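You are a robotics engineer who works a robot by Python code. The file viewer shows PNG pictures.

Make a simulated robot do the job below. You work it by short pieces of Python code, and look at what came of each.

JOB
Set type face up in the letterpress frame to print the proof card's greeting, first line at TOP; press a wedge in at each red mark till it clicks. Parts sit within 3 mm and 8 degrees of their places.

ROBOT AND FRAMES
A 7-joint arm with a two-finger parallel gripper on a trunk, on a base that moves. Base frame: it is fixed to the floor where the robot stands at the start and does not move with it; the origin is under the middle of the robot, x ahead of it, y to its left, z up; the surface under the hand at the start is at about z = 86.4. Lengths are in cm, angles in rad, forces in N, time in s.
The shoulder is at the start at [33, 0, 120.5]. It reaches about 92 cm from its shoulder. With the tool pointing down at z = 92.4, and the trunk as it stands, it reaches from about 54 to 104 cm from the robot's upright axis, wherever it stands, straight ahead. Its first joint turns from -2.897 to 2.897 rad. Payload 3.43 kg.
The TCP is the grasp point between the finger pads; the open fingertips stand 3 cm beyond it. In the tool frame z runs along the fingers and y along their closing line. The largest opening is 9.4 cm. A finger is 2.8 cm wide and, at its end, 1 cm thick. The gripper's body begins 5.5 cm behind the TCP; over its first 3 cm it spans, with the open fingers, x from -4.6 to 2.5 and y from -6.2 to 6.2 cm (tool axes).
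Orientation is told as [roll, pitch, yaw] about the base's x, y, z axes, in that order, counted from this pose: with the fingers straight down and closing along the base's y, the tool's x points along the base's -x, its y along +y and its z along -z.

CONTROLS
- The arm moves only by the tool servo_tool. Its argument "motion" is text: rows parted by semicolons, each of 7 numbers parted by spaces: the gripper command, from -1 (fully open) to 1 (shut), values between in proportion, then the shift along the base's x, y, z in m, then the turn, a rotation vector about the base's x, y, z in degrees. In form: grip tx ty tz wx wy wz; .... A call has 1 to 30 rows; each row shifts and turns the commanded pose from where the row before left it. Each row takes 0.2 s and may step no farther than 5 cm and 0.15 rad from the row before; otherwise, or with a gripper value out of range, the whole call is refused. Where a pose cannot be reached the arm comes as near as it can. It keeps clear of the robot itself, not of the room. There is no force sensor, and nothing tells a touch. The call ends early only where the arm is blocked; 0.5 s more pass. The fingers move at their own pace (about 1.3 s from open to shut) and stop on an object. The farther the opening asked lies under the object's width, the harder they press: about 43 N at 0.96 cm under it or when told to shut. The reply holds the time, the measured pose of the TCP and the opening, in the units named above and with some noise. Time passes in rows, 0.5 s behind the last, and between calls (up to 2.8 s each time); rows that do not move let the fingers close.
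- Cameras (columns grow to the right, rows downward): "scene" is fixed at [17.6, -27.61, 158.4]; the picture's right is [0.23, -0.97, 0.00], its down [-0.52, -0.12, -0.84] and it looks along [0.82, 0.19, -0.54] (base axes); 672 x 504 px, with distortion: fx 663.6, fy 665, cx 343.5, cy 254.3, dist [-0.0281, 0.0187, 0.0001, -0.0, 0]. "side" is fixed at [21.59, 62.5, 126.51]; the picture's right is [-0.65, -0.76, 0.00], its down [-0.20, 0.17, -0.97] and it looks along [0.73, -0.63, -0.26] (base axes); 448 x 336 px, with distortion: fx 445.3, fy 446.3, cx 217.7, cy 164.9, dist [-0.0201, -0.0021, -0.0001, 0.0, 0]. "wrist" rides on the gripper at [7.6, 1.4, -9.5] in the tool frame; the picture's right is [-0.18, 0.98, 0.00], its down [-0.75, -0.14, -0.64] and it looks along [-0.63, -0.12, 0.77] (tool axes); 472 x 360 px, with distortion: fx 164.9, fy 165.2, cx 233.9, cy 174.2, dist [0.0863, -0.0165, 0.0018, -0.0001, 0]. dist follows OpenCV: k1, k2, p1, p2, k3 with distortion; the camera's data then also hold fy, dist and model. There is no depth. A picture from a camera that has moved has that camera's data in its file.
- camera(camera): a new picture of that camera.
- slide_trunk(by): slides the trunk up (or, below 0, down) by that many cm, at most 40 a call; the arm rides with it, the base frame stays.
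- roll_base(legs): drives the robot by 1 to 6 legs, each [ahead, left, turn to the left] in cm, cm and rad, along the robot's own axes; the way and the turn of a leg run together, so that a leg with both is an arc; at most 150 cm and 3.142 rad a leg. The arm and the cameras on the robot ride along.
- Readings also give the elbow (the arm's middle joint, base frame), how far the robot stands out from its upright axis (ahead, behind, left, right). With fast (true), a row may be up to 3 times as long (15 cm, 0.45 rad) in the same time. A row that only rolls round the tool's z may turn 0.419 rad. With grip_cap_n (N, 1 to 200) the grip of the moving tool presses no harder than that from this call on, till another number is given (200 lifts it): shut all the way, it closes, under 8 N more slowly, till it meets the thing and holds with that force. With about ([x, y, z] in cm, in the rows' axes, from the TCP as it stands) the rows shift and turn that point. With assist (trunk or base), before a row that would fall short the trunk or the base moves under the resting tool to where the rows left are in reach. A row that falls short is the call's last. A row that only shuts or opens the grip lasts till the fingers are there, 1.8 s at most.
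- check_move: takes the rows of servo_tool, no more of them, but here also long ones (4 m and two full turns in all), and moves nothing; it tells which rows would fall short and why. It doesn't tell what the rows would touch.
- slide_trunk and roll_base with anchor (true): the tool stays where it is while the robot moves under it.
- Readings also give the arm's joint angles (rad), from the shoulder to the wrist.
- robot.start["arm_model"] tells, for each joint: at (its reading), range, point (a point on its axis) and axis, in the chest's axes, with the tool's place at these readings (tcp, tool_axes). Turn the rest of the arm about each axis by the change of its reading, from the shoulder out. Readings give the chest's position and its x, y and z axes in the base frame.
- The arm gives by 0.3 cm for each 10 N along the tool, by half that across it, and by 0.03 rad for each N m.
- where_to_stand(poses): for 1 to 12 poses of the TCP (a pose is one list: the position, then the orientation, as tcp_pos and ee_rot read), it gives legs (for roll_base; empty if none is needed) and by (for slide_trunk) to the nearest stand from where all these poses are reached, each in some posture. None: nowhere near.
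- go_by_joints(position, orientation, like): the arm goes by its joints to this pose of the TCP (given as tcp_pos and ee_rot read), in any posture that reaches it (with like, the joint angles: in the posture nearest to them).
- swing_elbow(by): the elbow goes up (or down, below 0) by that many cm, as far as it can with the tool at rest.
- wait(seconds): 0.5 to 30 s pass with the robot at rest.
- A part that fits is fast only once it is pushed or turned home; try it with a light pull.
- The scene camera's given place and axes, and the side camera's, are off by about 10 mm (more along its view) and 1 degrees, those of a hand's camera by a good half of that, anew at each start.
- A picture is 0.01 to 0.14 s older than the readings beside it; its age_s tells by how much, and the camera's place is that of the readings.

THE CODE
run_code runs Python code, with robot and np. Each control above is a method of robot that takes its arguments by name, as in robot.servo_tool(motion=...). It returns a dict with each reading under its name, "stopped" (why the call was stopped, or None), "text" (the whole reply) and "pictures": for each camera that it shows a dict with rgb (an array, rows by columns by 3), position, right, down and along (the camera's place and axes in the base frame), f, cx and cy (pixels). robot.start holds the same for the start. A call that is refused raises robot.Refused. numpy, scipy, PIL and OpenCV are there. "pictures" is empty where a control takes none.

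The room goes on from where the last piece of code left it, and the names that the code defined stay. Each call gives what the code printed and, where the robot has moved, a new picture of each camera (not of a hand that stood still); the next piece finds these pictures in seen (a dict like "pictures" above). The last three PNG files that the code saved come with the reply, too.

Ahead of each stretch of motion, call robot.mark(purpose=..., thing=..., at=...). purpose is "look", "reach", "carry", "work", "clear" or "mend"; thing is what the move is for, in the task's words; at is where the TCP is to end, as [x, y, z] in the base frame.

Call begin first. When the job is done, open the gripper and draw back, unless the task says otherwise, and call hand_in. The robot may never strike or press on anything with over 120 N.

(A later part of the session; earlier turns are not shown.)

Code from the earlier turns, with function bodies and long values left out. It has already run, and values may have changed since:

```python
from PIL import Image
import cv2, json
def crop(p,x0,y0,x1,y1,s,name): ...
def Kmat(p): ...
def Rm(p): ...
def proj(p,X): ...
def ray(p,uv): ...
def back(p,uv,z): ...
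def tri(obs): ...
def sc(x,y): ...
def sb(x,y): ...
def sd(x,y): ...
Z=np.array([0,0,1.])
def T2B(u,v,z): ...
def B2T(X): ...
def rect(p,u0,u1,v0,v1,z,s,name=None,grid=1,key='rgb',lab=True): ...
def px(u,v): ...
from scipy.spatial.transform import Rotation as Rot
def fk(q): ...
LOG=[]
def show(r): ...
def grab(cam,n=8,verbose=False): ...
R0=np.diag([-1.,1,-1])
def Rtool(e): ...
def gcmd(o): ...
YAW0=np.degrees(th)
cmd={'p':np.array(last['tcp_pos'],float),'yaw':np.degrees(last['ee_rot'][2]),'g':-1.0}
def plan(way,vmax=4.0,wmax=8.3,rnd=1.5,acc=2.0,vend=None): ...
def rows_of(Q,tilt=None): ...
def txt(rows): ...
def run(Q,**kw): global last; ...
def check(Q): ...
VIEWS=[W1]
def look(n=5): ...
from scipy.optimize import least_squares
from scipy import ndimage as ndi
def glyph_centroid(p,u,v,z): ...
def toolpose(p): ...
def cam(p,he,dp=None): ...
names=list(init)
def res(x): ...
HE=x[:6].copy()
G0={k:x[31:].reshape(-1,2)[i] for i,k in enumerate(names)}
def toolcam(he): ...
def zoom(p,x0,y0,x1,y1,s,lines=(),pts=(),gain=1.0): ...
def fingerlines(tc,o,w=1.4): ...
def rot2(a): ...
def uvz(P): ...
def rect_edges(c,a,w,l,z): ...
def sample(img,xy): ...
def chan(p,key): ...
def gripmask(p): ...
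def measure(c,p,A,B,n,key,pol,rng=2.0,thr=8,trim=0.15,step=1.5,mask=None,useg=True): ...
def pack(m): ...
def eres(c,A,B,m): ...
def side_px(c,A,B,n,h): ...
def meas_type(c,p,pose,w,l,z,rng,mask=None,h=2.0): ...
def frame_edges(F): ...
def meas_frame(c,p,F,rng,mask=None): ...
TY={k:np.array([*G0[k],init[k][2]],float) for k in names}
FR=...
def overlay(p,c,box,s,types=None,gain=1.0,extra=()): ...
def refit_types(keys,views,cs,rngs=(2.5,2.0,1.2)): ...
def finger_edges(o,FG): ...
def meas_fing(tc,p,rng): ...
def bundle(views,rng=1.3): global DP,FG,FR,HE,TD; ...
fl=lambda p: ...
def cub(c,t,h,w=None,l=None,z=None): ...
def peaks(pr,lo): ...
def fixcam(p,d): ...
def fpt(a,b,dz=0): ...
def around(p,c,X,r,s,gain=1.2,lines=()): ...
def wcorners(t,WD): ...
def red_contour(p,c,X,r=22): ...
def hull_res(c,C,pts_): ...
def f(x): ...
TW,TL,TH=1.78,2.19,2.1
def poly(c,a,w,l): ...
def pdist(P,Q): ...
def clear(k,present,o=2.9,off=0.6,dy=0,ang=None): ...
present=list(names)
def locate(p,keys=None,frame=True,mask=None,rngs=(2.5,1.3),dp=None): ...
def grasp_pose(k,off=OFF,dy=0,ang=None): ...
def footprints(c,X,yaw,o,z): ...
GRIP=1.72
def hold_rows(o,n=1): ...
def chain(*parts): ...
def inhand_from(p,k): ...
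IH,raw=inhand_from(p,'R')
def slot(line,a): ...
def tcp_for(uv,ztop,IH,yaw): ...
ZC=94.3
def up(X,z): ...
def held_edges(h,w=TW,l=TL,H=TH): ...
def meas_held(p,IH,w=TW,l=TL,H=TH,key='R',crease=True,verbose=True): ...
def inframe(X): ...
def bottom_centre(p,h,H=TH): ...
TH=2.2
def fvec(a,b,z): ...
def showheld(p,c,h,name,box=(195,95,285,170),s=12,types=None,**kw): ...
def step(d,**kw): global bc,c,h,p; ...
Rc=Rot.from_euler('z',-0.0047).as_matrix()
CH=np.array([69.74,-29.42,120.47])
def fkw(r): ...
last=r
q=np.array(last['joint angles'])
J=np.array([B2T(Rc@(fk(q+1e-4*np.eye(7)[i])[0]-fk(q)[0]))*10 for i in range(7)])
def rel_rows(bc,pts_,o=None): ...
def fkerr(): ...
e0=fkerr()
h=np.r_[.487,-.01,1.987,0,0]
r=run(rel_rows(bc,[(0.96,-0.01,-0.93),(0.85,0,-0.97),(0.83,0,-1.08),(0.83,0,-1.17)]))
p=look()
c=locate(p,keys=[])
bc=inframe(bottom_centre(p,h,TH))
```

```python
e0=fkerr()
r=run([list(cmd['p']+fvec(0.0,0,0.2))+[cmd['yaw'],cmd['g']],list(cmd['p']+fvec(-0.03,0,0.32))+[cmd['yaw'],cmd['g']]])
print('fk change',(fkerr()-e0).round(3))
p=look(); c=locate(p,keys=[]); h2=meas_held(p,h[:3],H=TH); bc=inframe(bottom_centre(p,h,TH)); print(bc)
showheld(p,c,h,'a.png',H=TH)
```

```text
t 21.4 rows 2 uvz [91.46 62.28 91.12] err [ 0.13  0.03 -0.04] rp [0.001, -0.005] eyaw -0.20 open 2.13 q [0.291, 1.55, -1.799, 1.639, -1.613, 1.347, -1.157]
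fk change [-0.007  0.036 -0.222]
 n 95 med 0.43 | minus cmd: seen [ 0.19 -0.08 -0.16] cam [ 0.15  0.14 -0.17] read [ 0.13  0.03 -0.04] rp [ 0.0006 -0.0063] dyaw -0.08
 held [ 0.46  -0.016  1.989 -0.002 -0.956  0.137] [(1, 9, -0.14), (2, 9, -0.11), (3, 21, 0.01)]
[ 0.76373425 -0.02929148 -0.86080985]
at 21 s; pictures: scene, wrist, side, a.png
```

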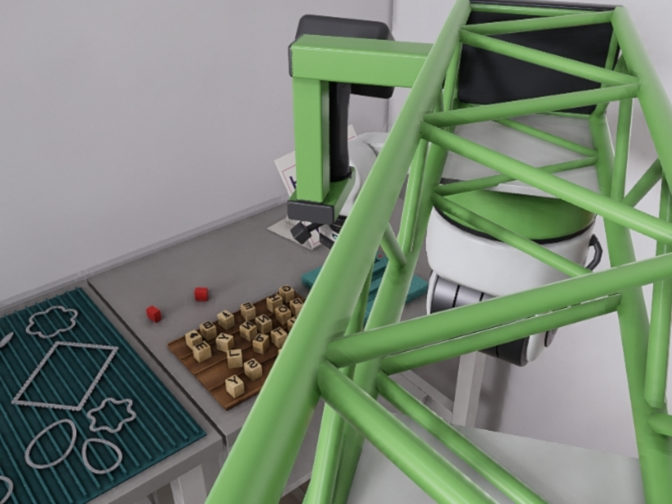

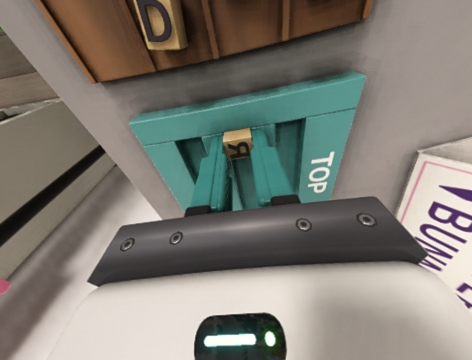

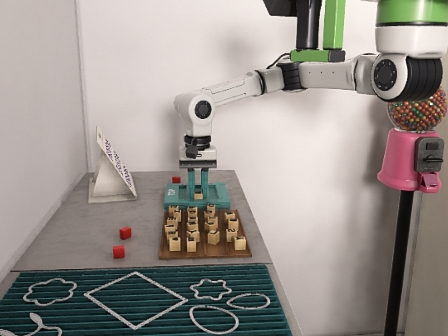

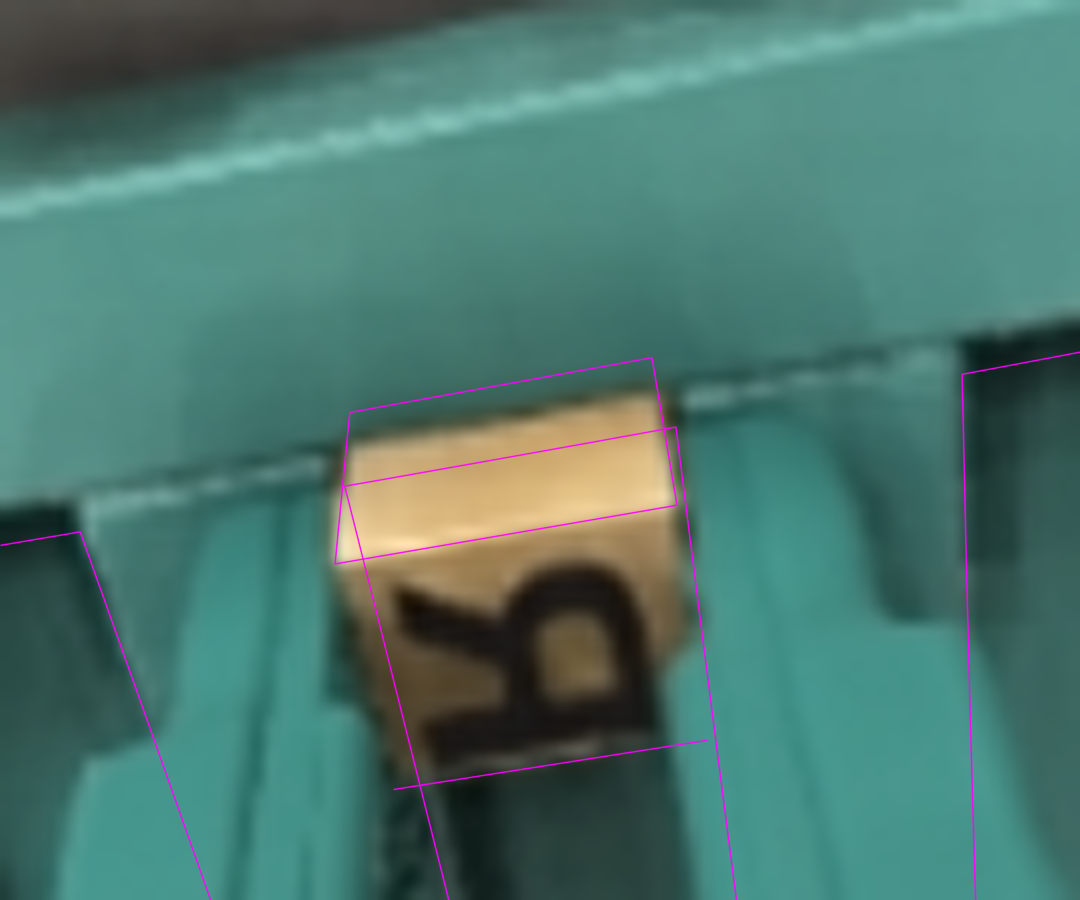

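```python
def plan(way,vmax=4.0,wmax=8.3,rnd=1.2,acc=1.6,vend=0.45,alat=2.0):
    P=[np.r_[cmd['p'],cmd['yaw'],cmd['g']]]
    for p_,y,o in way: P.append(np.r_[p_,P[-1][3] if y is None else y,P[-1][4] if o is None else gcmd(o)])
    P=np.array(P); seg=np.diff(P,axis=0)
    L=np.maximum(np.linalg.norm(seg[:,:3],axis=1)+0.25*np.abs(seg[:,3])*vmax/wmax,1e-4)
    s=np.r_[0,np.cumsum(L)]; n=max(int(s[-1]/0.02),10); ss=np.linspace(0,s[-1],n)
    Q=np.stack([np.interp(ss,s,P[:,i]) for i in range(5)],1)
    k=min(int(rnd/(s[-1]/n)),n-2)
    if k>1 and len(way)>1:
        E=np.r_[2*Q[0]-Q[k:0:-1],Q,2*Q[-1]-Q[-2:-k-2:-1]]; w=np.ones(2*k+1)/(2*k+1)
        Q=np.stack([np.convolve(E[:,i],w,'valid') for i in range(5)],1)
    d=np.diff(Q,axis=0); dl=np.maximum(np.maximum(np.linalg.norm(d[:,:3],axis=1),np.abs(d[:,3])*vmax/wmax),1e-7)
    T=d[:,:3]/dl[:,None]; kap=np.linalg.norm(np.gradient(T,axis=0),axis=1)/dl
    v=np.minimum(vmax,np.sqrt(alat/(kap+1e-6))); v[0]=0.1; v[-1]=0.1
    for i in range(1,len(v)): v[i]=min(v[i],np.sqrt(v[i-1]**2+2*acc*dl[i]))
    for i in range(len(v)-2,-1,-1): v[i]=min(v[i],np.sqrt(v[i+1]**2+2*acc*(vend if len(v)-i<100 else 1)*dl[i]))
    t=np.r_[0,np.cumsum(dl/v)]; N=max(1,int(np.ceil(t[-1]))); tt=np.linspace(0,t[-1],N+1)
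    return np.stack([np.interp(tt,t,Q[:,i]) for i in range(5)],1)[1:-1].tolist()+[P[-1].tolist()]
FKO=uvz([0.01,-0.12,-0.19]); SEAT=-0.9; PL={}
def look(n=5):
    p=grab('wrist',n); p['tcp']=np.array(last['tcp_pos']); p['rot']=np.array(last['ee_rot']); p['open']=last['opening']; p['fk']=fkw(last); p['cmd']=dict(cmd); VIEWS.append(p); return p
def woodmask(p,grow=2):
    a=p['avg']; return ndi.binary_dilation((a[...,0]-a[...,2]>22)&(a[...,0]>a[...,1]+3),iterations=grow)
def locate_frame(p,rngs=(4,2,1.2)):
    """camera from the joints, frame pose free"""
    global FR
    c0,Rt0=toolpose(p); d0=np.r_[p['fk'][0]+FKO-c0,Rot.from_matrix(p['fk'][1]@Rt0.T).as_rotvec()*0.5]
    x=np.r_[d0,FR[:3]]; F0=FR[:3].copy(); mk=woodmask(p)
    for rng in rngs:
        F=np.r_[x[6:],FR[3:]]; mf=meas_frame(cam(p,HE,x[:6]),p,F,rng,mask=mk)
        def f(x):
            c=cam(p,HE,x[:6]); E=frame_edges(np.r_[x[6:],FR[3:]])
            return np.concatenate([eres(c,E[e][0],E[e][1],m)/(.3 if e<12 and e%4==0 else .5) for e,m in mf]+[(x[:6]-d0)/[.01,.01,.06,.0015,.0015,.0005],(x[6:]-F0)/[.5,.5,2]])
        s=least_squares(f,x,loss='soft_l1'); x=s.x
    FR[:3]=x[6:]; dp=x[:6]; p['dp']=dp; p['true']=c0+dp[:3]; p['Rt']=Rot.from_rotvec(dp[3:]).as_matrix()@Rt0; p['FR']=FR.copy(); p['eul']=Rot.from_matrix(p['Rt']@R0).as_euler('xyz')
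    print(' frame',FR[:3].round(2),'moved',(FR[:3]-F0).round(2),'n',len(s.fun),'med %.2f'%np.median(abs(s.fun)),'edges',[e for e,m in mf],'dz %.2f'%(dp[2]-d0[2]),'true-cmd',B2T(p['true']-p['cmd']['p']).round(2),'rp',p['eul'][:2].round(4),'yaw to frame %.2f'%((np.degrees(p['eul'][2])-YAW0-FR[2]+180)%360-180))
    return cam(p,HE,dp)
p=look(); c=locate_frame(p); print(inframe(bottom_centre(p,h,TH)))
BT=uvz([0.06,0.08,-0.16]); OFF=0.7; ZE=93.6
def release_rows(dz=0): return chain(lambda:[list(cmd['p']+dz*Z)+[cmd['yaw'],cmd['g']]] if dz else hold_rows(2.85),lambda:hold_rows(2.85))[(0 if dz else 1):]
def let_go(k,dz=0):
    robot.mark(purpose='clear',thing='type '+k.rstrip('12'),at=up(cmd['p'],ZE).round(1).tolist()); run(release_rows(dz))
def fetch(k,o=3.0,off=None,dy=0,ang=None,stop=False):
    global Xg,ywg
    Xg,ywg=grasp_pose(k,OFF if off is None else off,dy,ang); X=Xg-BT
    robot.mark(purpose='reach',thing='type '+k.rstrip('12'),at=Xg.round(1).tolist())
    way=[(up(cmd['p'],ZE+0.2),None,None),(up(X,ZE),ywg,o),(X+(1.5*Z if stop else 0),ywg,o)]
    Q=plan(way); t_=robot.check_move(motion=txt(rows_of(Q if len(Q)<=30 else Q[::-2][::-1])))['text']
    if 'every row' not in t_: print(t_); raise RuntimeError('reach')
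    run(Q if stop else chain(lambda:Q,lambda:hold_rows(GRIP)))
def after_grip(k):
    global p,c,IH
    p=look(); c=locate(p,keys=[j for j in present if j!=k],frame=False); IH,raw=inhand_from(p,k); print(' in hand',raw.round(2),'fk-seen',B2T(p['fk'][0]-p['true']).round(2))
let_go('R',-0.05); PL['R']=(2,0)
fetch('E1',3.1); after_grip('E1')
Image.fromarray(overlay(p,c,(160,50,320,180),7,types={k:TY[k] for k in present},gain=1.4)).save('a.png')
```

```text
frame [90.17 62.24  0.38] moved [-0.13  0.07 -0.3 ] n 121 med 0.25 edges [0, 2, 3, 6, 8, 10, 11, 14, 15] dz -0.05 true-cmd [ 0.3  -0.02 -0.16] rp [-0.0001 -0.0055] yaw to frame 0.13
[ 1.0060886  -0.03556475 -0.86311886]
t 22.3 rows 2 uvz [91.37 62.35 91.27] err [0.04 0.1  0.16] rp [0.006, 0.001] eyaw -0.20 open 2.81 q [0.295, 1.546, -1.799, 1.644, -1.614, 1.34, -1.155]
t 25.5 rows 12 uvz [75.43 68.47 90.25] err [ 0.04  0.24 -0.3 ] rp [-0.002, -0.001] eyaw 0.05 open 2.11 q [-0.101, 1.518, -1.787, 1.525, -1.613, 1.354, -0.749]
 n 552 med 0.25 | minus cmd: seen [ 0.15  0.17 -0.29] cam [ 0.16  0.31 -0.12] read [ 0.04  0.24 -0.3 ] rp [0.0003 0.0003] dyaw 0.07
 in hand [ 0.78 -0.1   1.92] fk-seen [-0.02  0.1   0.11]
at 26 s; pictures: scene, wrist, side, a.png
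```

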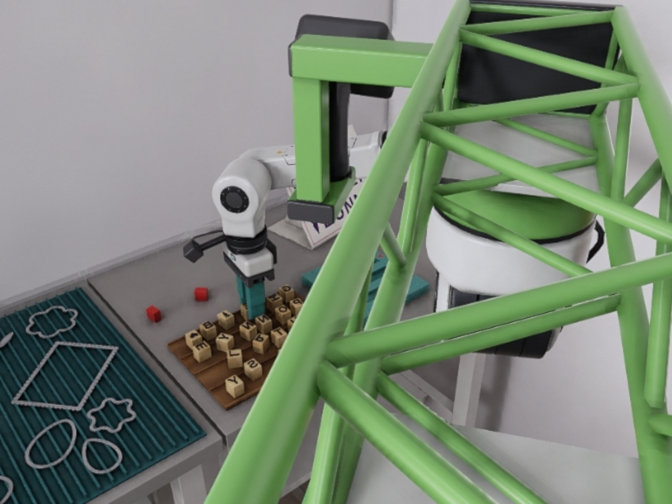

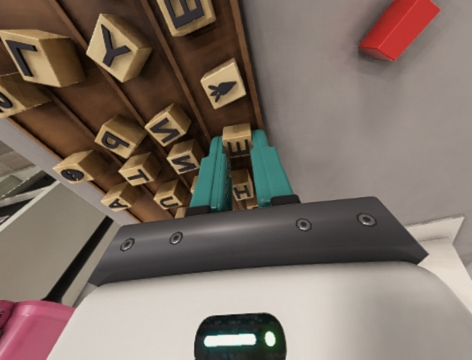

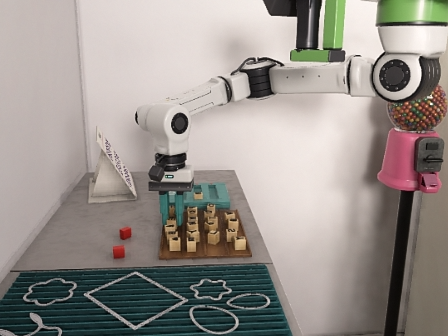

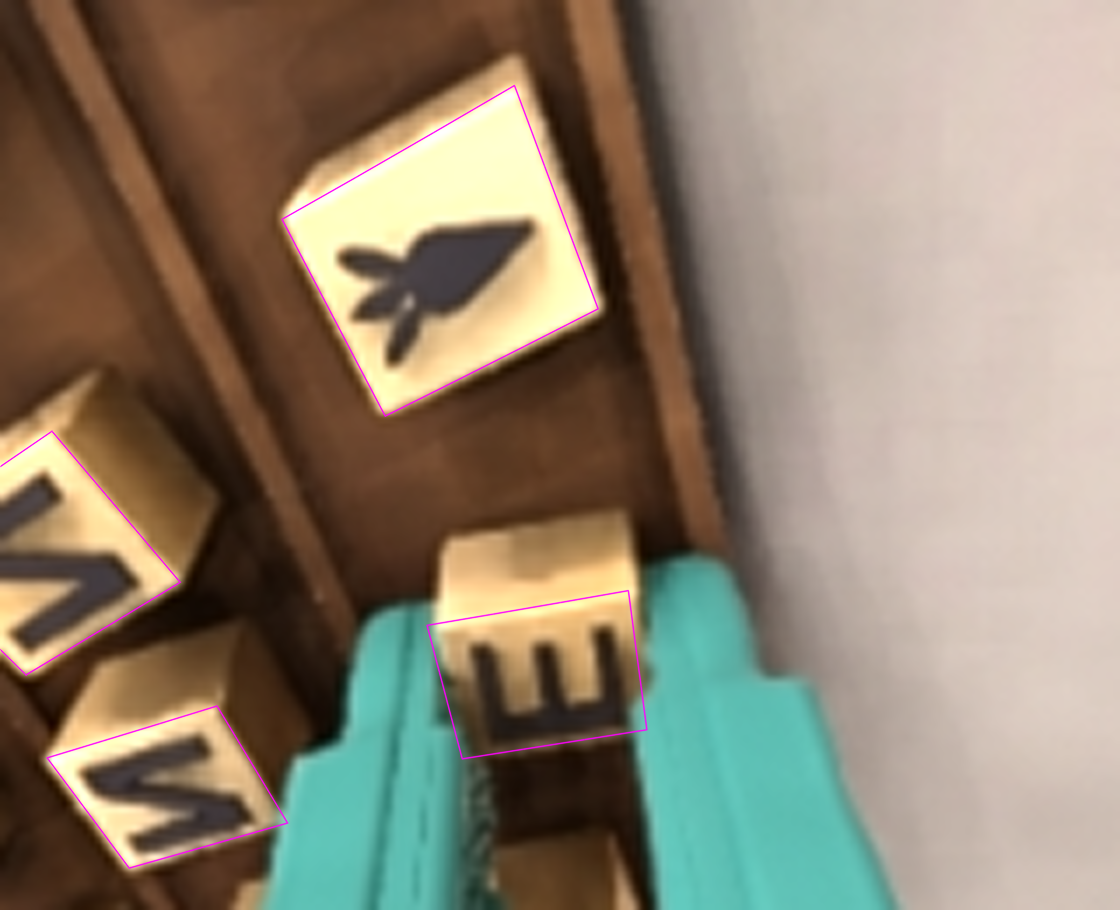

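```python
BT=uvz([0.1,0.12,-0.22]); BF=uvz([0.25,-0.03,-0.15]); A0=1.01; PITCH=1.8
def carry(k,line,i,flip=False):
    global p,c,h,bc
    yp=YAW0+FR[2]; a=A0+PITCH*i; b=(2-line)*FR[6]
    Xh=tcp_for(slot(line,a+0.4),FR[3]+0.35+TH,IH,yp)-BF
    robot.mark(purpose='carry',thing='type '+k.rstrip('12'),at=tcp_for(slot(line,a),FR[3]+SEAT+TH,IH,yp).round(1).tolist())
    run(plan([(up(cmd['p'],ZC),None,None),(up(Xh,ZC+0.5),yp,None),(Xh,yp,None)]))
    present.remove(k); hover(k,line,i)
def hover(k,line,i):
    global p,c,h,bc
    p=look(); c=locate_frame(p); h=meas_held(p,IH,H=TH); bc=inframe(bottom_centre(p,np.r_[h[:4],0],TH)); print(' bottom to place',(bc-[A0+PITCH*i,(2-line)*FR[6],0]).round(3))
carry('E1',2,1)
showheld(p,c,h,'a.png',box=(185,70,295,170),s=10,H=TH)
Image.fromarray(zoom(p,185,70,295,170,10)).save('b.png')
```

```text
t 28.2 rows 12 uvz [93.89 62.45 92.28] err [-0.01  0.15 -0.01] rp [0.0, -0.002] eyaw -0.25 open 2.11 q [0.319, 1.571, -1.792, 1.604, -1.58, 1.351, -1.22]
 frame [90.12 62.24  0.41] moved [-0.05  0.01  0.03] n 198 med 0.31 edges [0, 2, 3, 5, 6, 8, 10, 11, 14, 15] dz 0.05 true-cmd [ 0.07  0.05 -0.1 ] rp [ 0.0001 -0.0019] yaw to frame -0.29
 held [ 0.718  0.014  1.954 -0.074  6.767  0.034] [(0, 18, -0.06), (1, 11, 0.13), (2, 11, 0.06), (3, 21, -0.03)]
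 bottom to place [0.338 0.096 0.365]
at 28 s; pictures: scene, wrist, side, a.png, b.png
```

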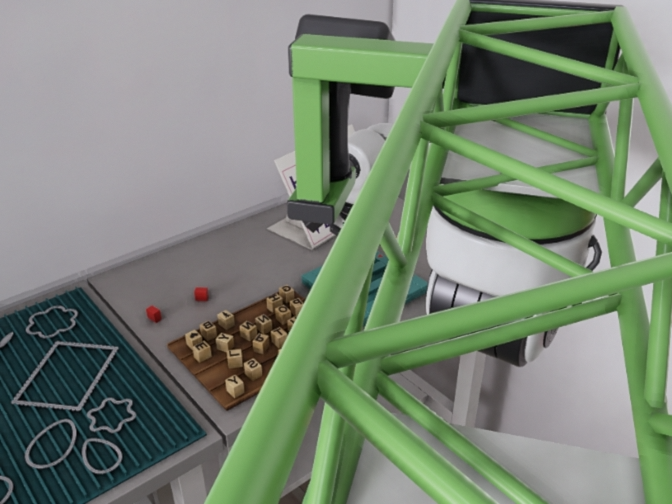

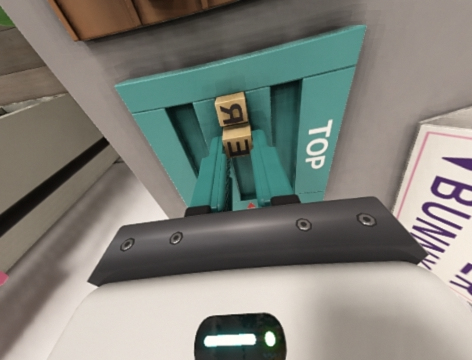

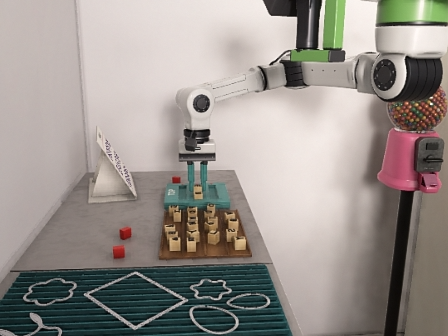

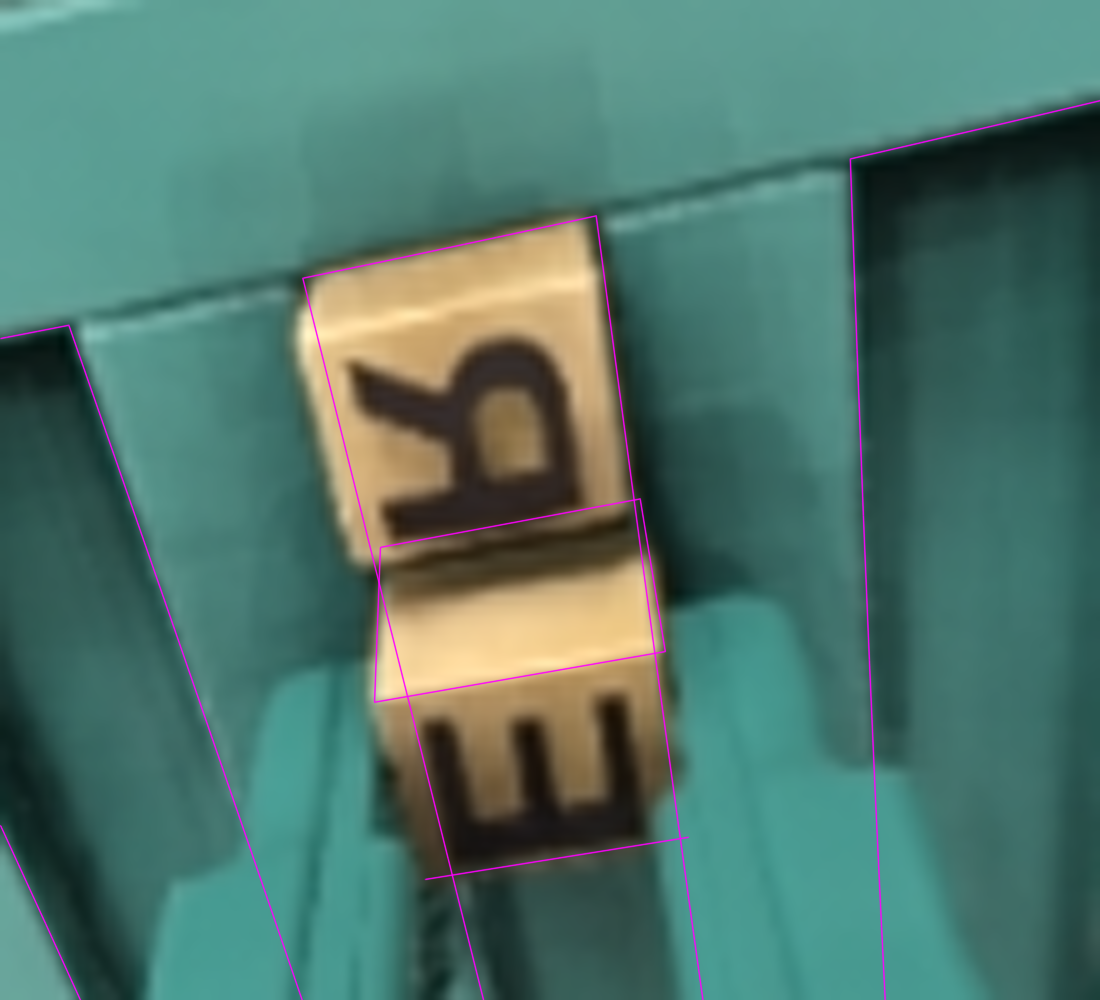

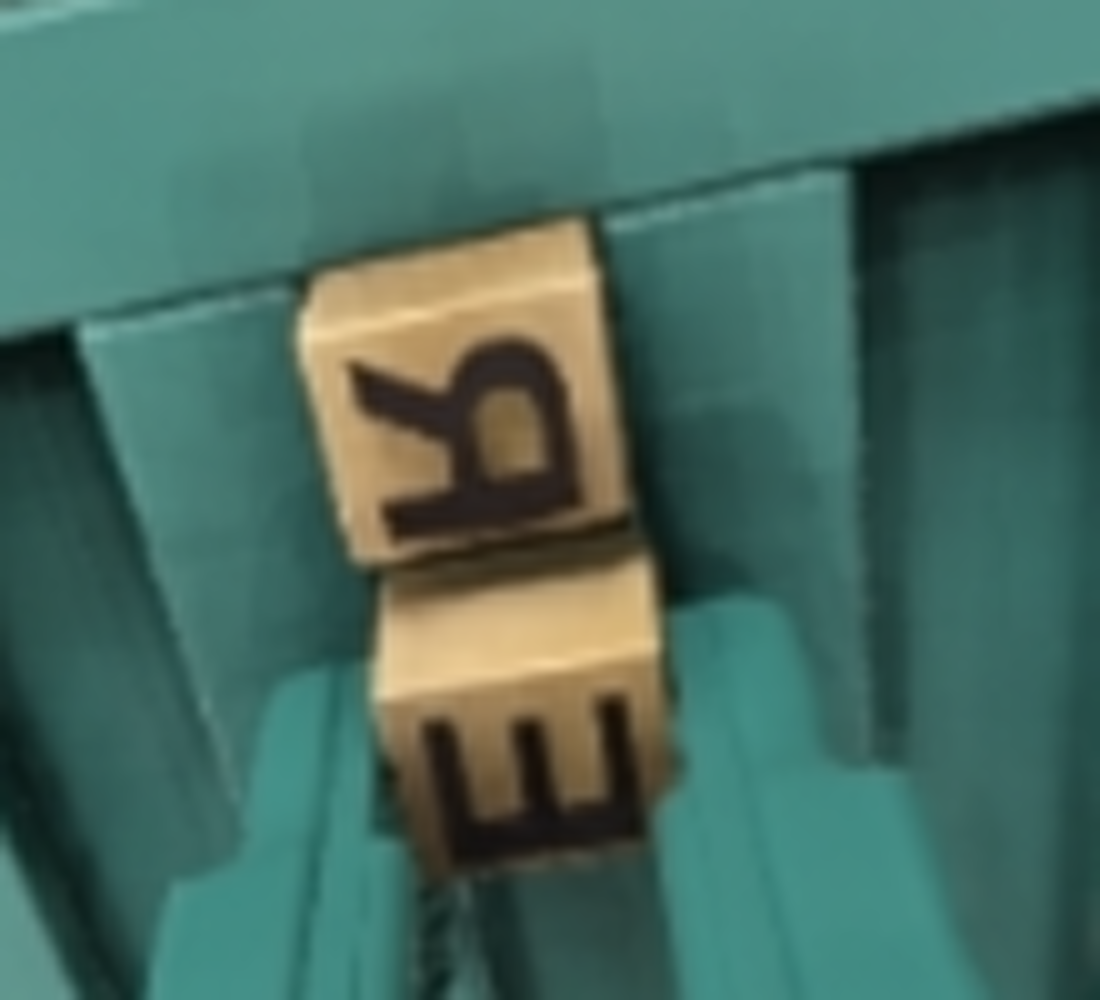

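```python
def meas_held(p,IH,w=TW,l=TL,H=TH,key='R',edges=(1,2,3),verbose=True):
    tc=toolcam(HE); h0=np.r_[IH[0]-0.05,0,IH[2],0,0]; h=h0.copy()
    for rng in(2.0,1.2):
        E=held_edges(h,w,l,H); ms=[]
        for e in edges:
            A,B,n=E[e]
            if e in(1,2): B=A+(B-A)*0.6
            m=measure(tc,p,A,B,n,key if e<3 else 'L',-1,rng,thr=5,trim=0.15,step=0.8,useg=False)
            if len(m)>=3:
                m=pack(m); ms.append((e,(m[0]*(0.6 if e in(1,2) else 1),m[1],m[2])))
        def f(x):
            E=held_edges(x[:5],w,l,H); return np.concatenate([(eres(tc,E[e][0],E[e][1],m)+(x[5] if e<3 else 0))/.4 for e,m in ms]+[(x[:5]-h0)/[.12,.05,.02,.5,.1],[(x[5]-.15)/.1]])
        s=least_squares(f,np.r_[h,.15],loss='soft_l1'); h=s.x[:5]
    if verbose: print(' held',s.x.round(3),'expected x %.2f'%h0[0],[(e,len(m[0])) for e,m in ms])
    return h
GO={k:rot2(-TY[k][2])@(G0[k]-TY[k][:2]) for k in names}
ZTOP=lambda: FR[3]+SEAT+TH
def meas_placed(p,c,k):
    """top face of a set piece, in frame coordinates"""
    line,i=PL[k]; x=np.r_[slot(line,0.92+PITCH*i),FR[2]]; x0=x.copy()
    for rng in(2.5,1.3):
        ms=[]
        for e,(A,B,n) in enumerate(rect_edges(x[:2],x[2],TW,TL,ZTOP())):
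            if e==0: continue
            m=measure(c,p,A,B,n,'R',-1,rng,thr=12)
            if len(m)>=3: ms.append((e,pack(m)))
        def f(x):
            E=rect_edges(x[:2],x[2],TW,TL,ZTOP()); return np.concatenate([(eres(c,E[e][0],E[e][1],m)+.15)/.4 for e,m in ms]+[(x-x0)/[.3,.2,3]])
        s=least_squares(f,x,loss='soft_l1'); x=s.x
    E=rect_edges(x[:2],x[2],TW,TL,ZTOP())
    return np.r_[inframe(uvz([*x[:2],0]))[:2]-[0,(2-line)*FR[6]],x[2]-FR[2]],[(e,len(m[0]),round(float(np.median(eres(c,*E[e][:2],m))),2)) for e,m in ms]
print(meas_placed(p,c,'R'))
h=meas_held(p,IH); bc=inframe(bottom_centre(p,np.r_[h[:4],0],TH)); print(bc)
def insert(k,line,i,over=0.0,a=None):
    global p,c,bc
    a=(A0+PITCH*i if a is None else a); b=(2-line)*FR[6]; sg=1 if bc[1]>b else -1; e0=fkerr()
    pts_=[(a+0.25,b+sg*0.10,0.08),(a+0.22,b+sg*0.03,-0.08),(a+0.22,b-sg*0.05,-0.19),(a+0.2,b-sg*0.11,-0.3),(a+0.15,b,-0.58),(a+0.03,b,-0.76),(a-over,b,-0.8),(a-over,b,SEAT)]
    run(rel_rows(bc,pts_)); p=look(); c=locate_frame(p); h2=meas_held(p,IH,edges=(1,2,3)); bc=inframe(bottom_centre(p,np.r_[h2[:4],0],TH))
    print(' fk change',(fkerr()-e0).round(2),'seated: off by',(bc-[a,b,SEAT]).round(2)); PL[k]=(line,i)
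    return bc-[a,b,SEAT]
d=insert('E1',2,1)
Image.fromarray(zoom(p,185,70,295,170,10)).save('b.png')
```

```text
(array([ 0.8840419 , -0.01285136, -0.03539175]), [(1, 14, -0.17), (2, 12, -0.15), (3, 12, -0.12)])
 held [ 6.750e-01 -1.300e-02  1.919e+00  1.080e-01  1.000e-03  1.820e-01] expected x 0.73 [(1, 7), (2, 7), (3, 26)]
[3.19050166 0.06928751 0.40105786]
t 30.0 rows 8 uvz [93.59 62.3  91.03] err [0.07 0.08 0.04] rp [0.0, -0.002] eyaw -0.25 open 2.11 q [0.319, 1.534, -1.792, 1.604, -1.62, 1.353, -1.211]
 frame [90.19 62.21  0.42] moved [ 0.07 -0.03  0.01] n 185 med 0.25 edges [0, 2, 3, 6, 8, 10, 11, 14, 15] dz 0.28 true-cmd [ 0.21 -0.02 -0.04] rp [ 0.0006 -0.0038] yaw to frame -0.31
 held [ 0.628 -0.013  1.915 -0.104  0.005  0.417] expected x 0.73 [(1, 4), (2, 7), (3, 22)]
 fk change [ 0.13 -0.08 -0.18] seated: off by [ 0.12 -0.05  0.06]
at 30 s; pictures: scene, wrist, side, b.png
```

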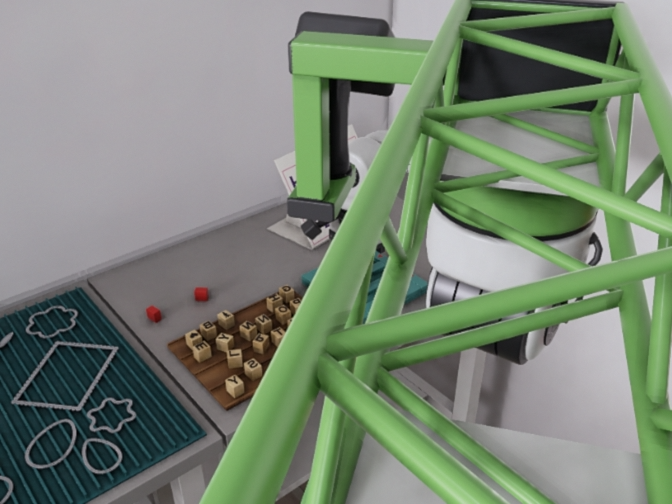

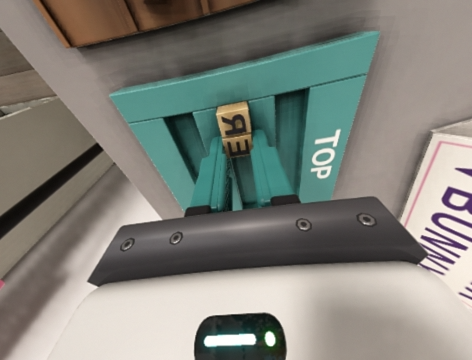

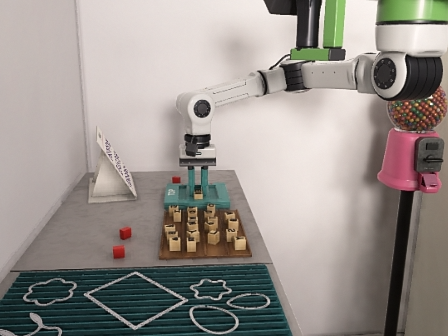

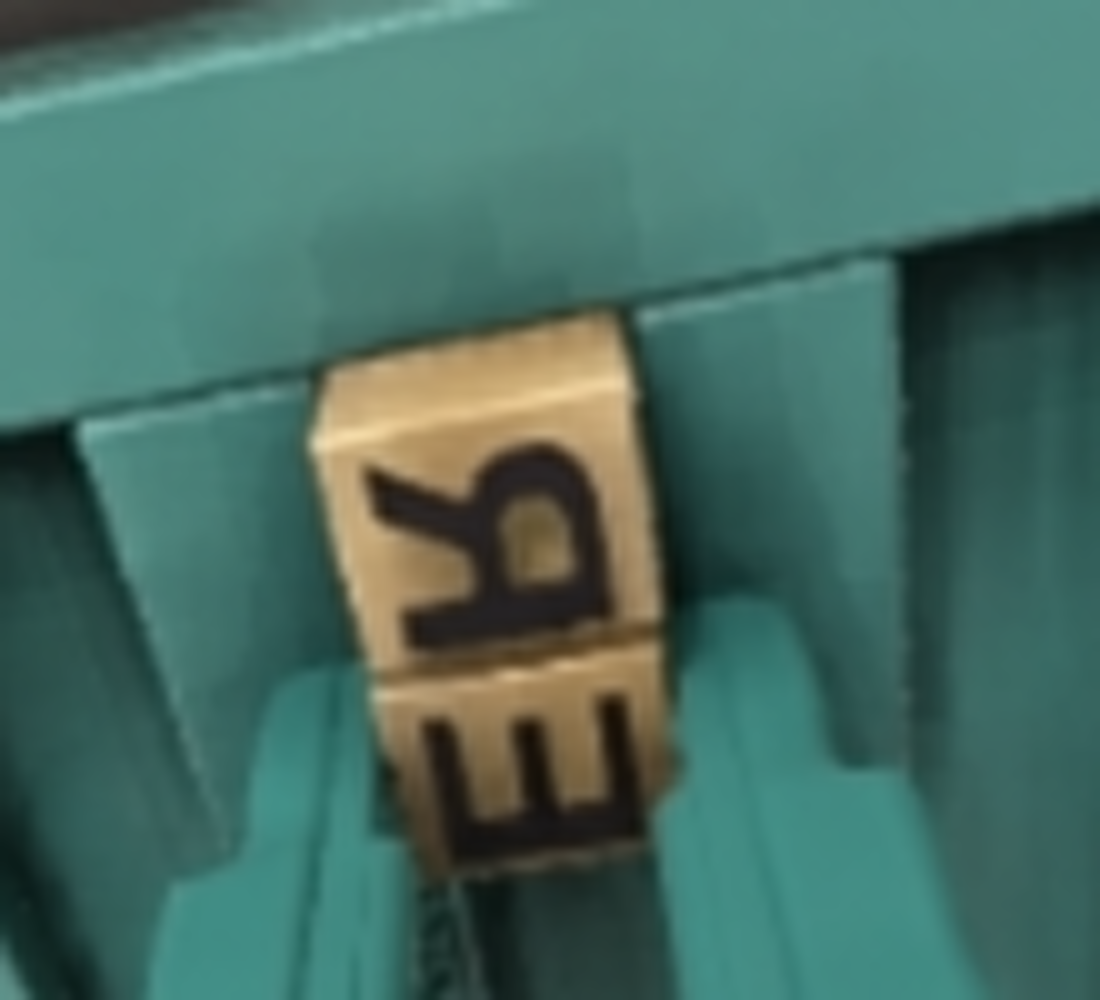

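```python
def fkw(r):
    t,R,_=fk(r['joint angles']); X=CH+Rc@t; X[2]+=r['chest position'][2]-CH[2]; return X,Rc@R
BF=uvz([0.17,0.0,-0.12])
def hover(k,line,i):
    global p,c,h,bc
    p=look(); c=locate_frame(p); h=meas_held(p,IH); bc=inframe(bottom_centre(p,np.r_[h[:4],0],TH)); print(' bottom to place',(bc-[A0+PITCH*i,(2-line)*FR[6],0]).round(3))
    for j in PL:
        if PL[j]==(line,i-1): m=meas_placed(p,c,j); print(' neighbour',j,m[0].round(3),'nominal %.2f'%(0.89+PITCH*(i-1)),m[1])
def pic(name='b.png',box=(165,20,305,180),s=6): Image.fromarray(zoom(p,*box,s)).save(name)
let_go('E1',-0.06); fetch('T',3.0); after_grip('T'); pic('a.png'); carry('T',2,2); pic()
```

```text
t 30.9 rows 2 uvz [93.58 62.34 91.03] err [0.05 0.11 0.1 ] rp [0.002, -0.002] eyaw -0.25 open 2.78 q [0.319, 1.532, -1.791, 1.604, -1.618, 1.351, -1.211]
t 33.9 rows 12 uvz [75.54 59.13 90.65] err [-0.01  0.02  0.04] rp [-0.001, 0.003] eyaw 0.20 open 2.11 q [0.059, 1.525, -1.812, 1.878, -1.688, 1.354, -0.649]
 n 499 med 0.32 | minus cmd: seen [-0.11 -0.03 -0.12] cam [-0.12  0.1  -0.05] read [-0.01  0.02  0.04] rp [-0.0013  0.0024] dyaw 0.05
 in hand [0.49 0.16 2.15] fk-seen [0.09 0.07 0.08]
t 36.8 rows 12 uvz [95.56 62.41 92.55] err [0.04 0.16 0.06] rp [0.0, -0.001] eyaw -0.11 open 2.11 q [0.342, 1.564, -1.775, 1.58, -1.581, 1.367, -1.271]
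 frame [90.17 62.21  0.53] moved [-0.02 -0.    0.12] n 338 med 0.34 edges [0, 2, 3, 5, 6, 8, 10, 11, 12, 13, 14, 15] dz 0.09 true-cmd [ 0.1   0.04 -0.17] rp [ 0.0017 -0.0012] yaw to frame -0.18
 held [ 0.423 -0.013  2.153 -0.063 -0.003  0.091] expected x 0.44 [(1, 7), (2, 7), (3, 25)]
 bottom to place [0.419 0.033 0.301]
 neighbour E1 [2.655e+00 1.700e-02 1.000e-03] nominal 2.69 [(1, 13, -0.16), (2, 12, -0.13), (3, 12, -0.12)]
at 37 s; pictures: scene, wrist, side, a.png, b.png
```

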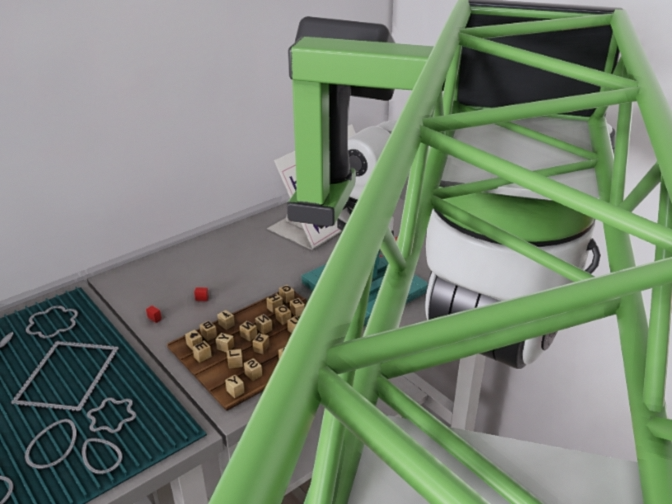

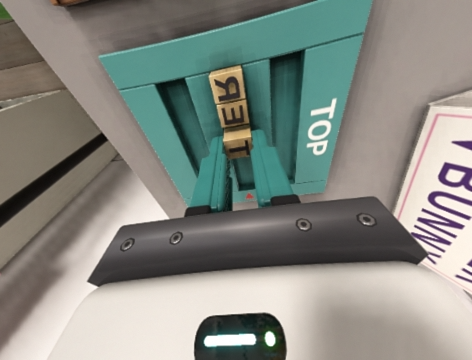

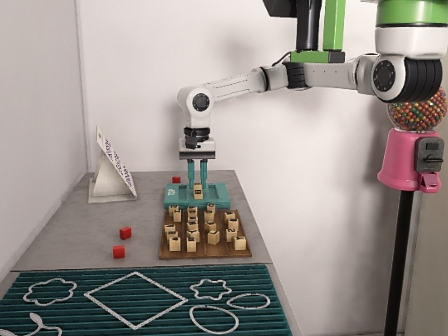

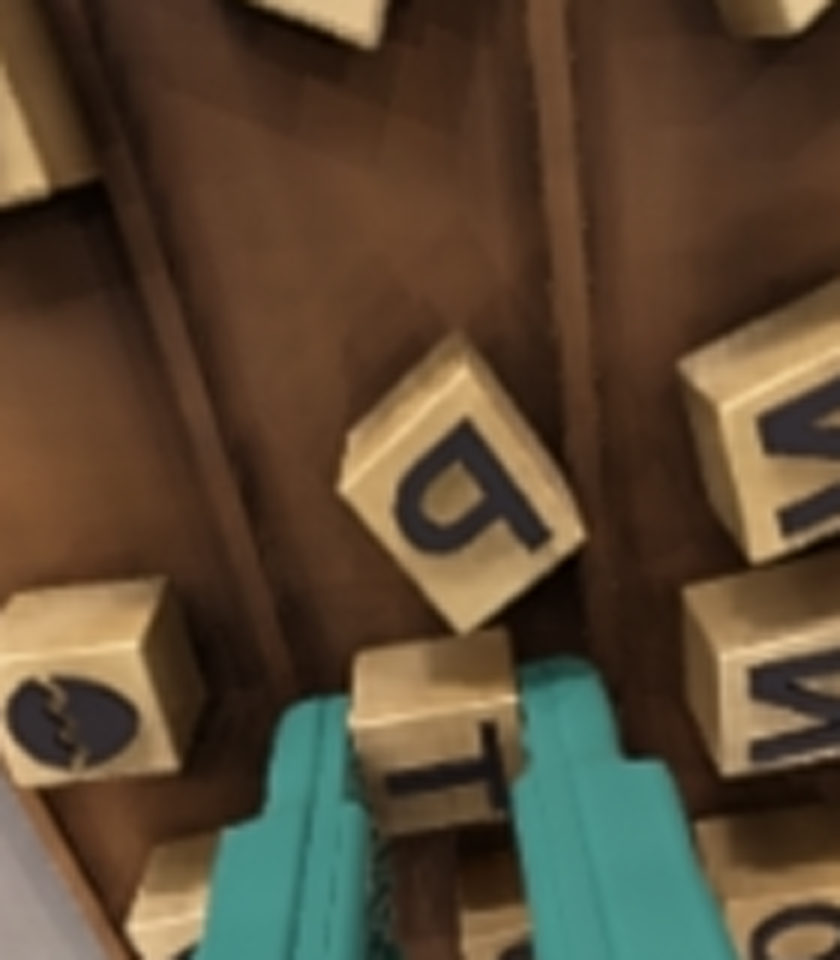

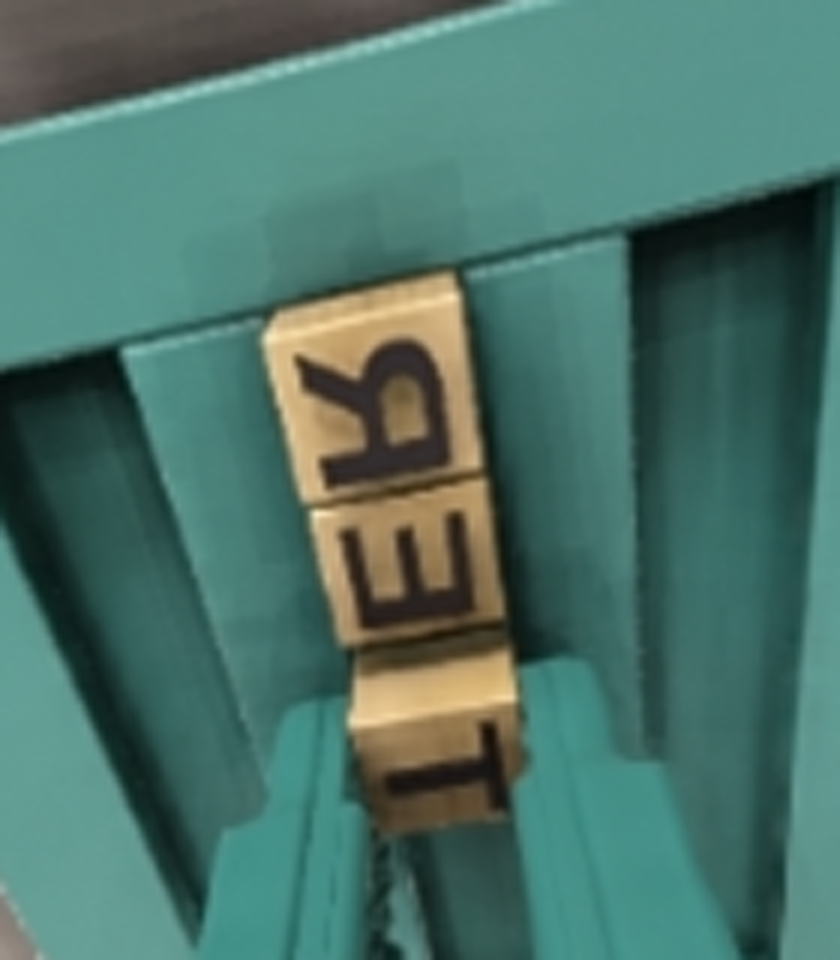

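```python
def fpt(a,b,dz=0): return uvz(np.r_[FR[:2]+rot2(FR[2])@[a,b],FR[3]+dz])
def frect(p,c,a0,a1,b0,b1,dz,s):
    aa,bb=np.meshgrid(a0+(np.arange(int((a1-a0)*s))+.5)/s,b1-(np.arange(int((b1-b0)*s))+.5)/s)
    L=np.stack([aa,bb],-1)@rot2(FR[2]).T+FR[:2]; m=proj(c,uvz(np.dstack([L,np.full(aa.shape,FR[3]+dz)]))).astype(np.float32)
    im=np.clip(cv2.remap(p['avg'],m[...,0],m[...,1],cv2.INTER_CUBIC),0,255).astype(np.uint8)
    for a in np.arange(np.ceil(a0*10),a1*10): x=int((a/10-a0)*s); cv2.line(im,(x,0),(x,14 if a%10==0 else 8 if a%5==0 else 4),(255,255,0),1)
    for a in np.arange(np.ceil(a0),a1): cv2.putText(im,'%d'%a,(int((a-a0)*s)-4,28),0,.45,(255,255,0),1)
    return im
def seams(p,c,line,a0,a1,dz=1.3):
    aa=np.arange(a0,a1,0.01); b=(2-line)*FR[6]
    X=np.array([[fpt(a,b+bb,dz) for a in aa] for bb in(-0.95,-0.9,0.92,0.97)]); pr=sample(chan(p,'R'),proj(c,X)).mean(0); g=np.gradient(ndi.gaussian_filter1d(pr,2))*10
    return [(round(float(aa[j]),2),round(float(g[j]))) for j in range(1,len(g)-1) if abs(g[j])>12 and abs(g[j])>=abs(g[j-1]) and abs(g[j])>abs(g[j+1])]
ims=[]
for pp in [v for v in VIEWS if 'FR' in v][-3:]:
    Fs=FR.copy(); FR[:]=pp['FR']; cc=cam(pp,HE,pp['dp']); print(seams(pp,cc,2,-0.5,5.5), inframe(cc['position']).round(2)); ims.append(frect(pp,cc,-1,7,-1.4,1.4,1.3,140)); FR[:]=Fs
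Image.fromarray(np.vstack(ims)).save('a.png')
E=frame_edges(FR); print([(e,len(m[0]),round(float(np.median(eres(c,E[e][0],E[e][1],m))),2)) for e,m in meas_frame(c,p,FR,1.5,mask=woodmask(p))])
Image.fromarray(overlay(p,c,(80,0,380,210),4,types={})).save('b.png')
```

```text
[(-0.32, 74), (0.01, 30), (0.11, -38), (1.77, -88), (1.94, 30), (2.19, 57), (2.97, -47), (3.25, -19)] [-3.5   0.97 13.82]
[(-0.48, -16), (-0.36, 57), (0.0, 37), (0.11, -42), (1.75, -53), (1.92, 63), (2.06, -30), (2.33, -12)] [-3.83  0.85 12.56]
[(-0.32, -29), (-0.21, 130), (-0.06, 48), (0.04, -36), (1.7, -93), (1.81, 128), (1.9, -28), (3.55, -68), (3.71, 30), (4.02, 64), (4.63, 19), (4.77, -75)] [-1.91  0.9  13.96]
[(0, 11, -0.53), (2, 23, -0.19), (3, 43, -0.13), (5, 6, -0.32), (6, 12, 0.92), (8, 9, -0.92), (10, 26, -0.22), (11, 20, 0.02), (12, 74, 0.17), (13, 10, -0.08), (14, 47, 0.04), (15, 50, 0.11)]
at 37 s; pictures: a.png, b.png
```

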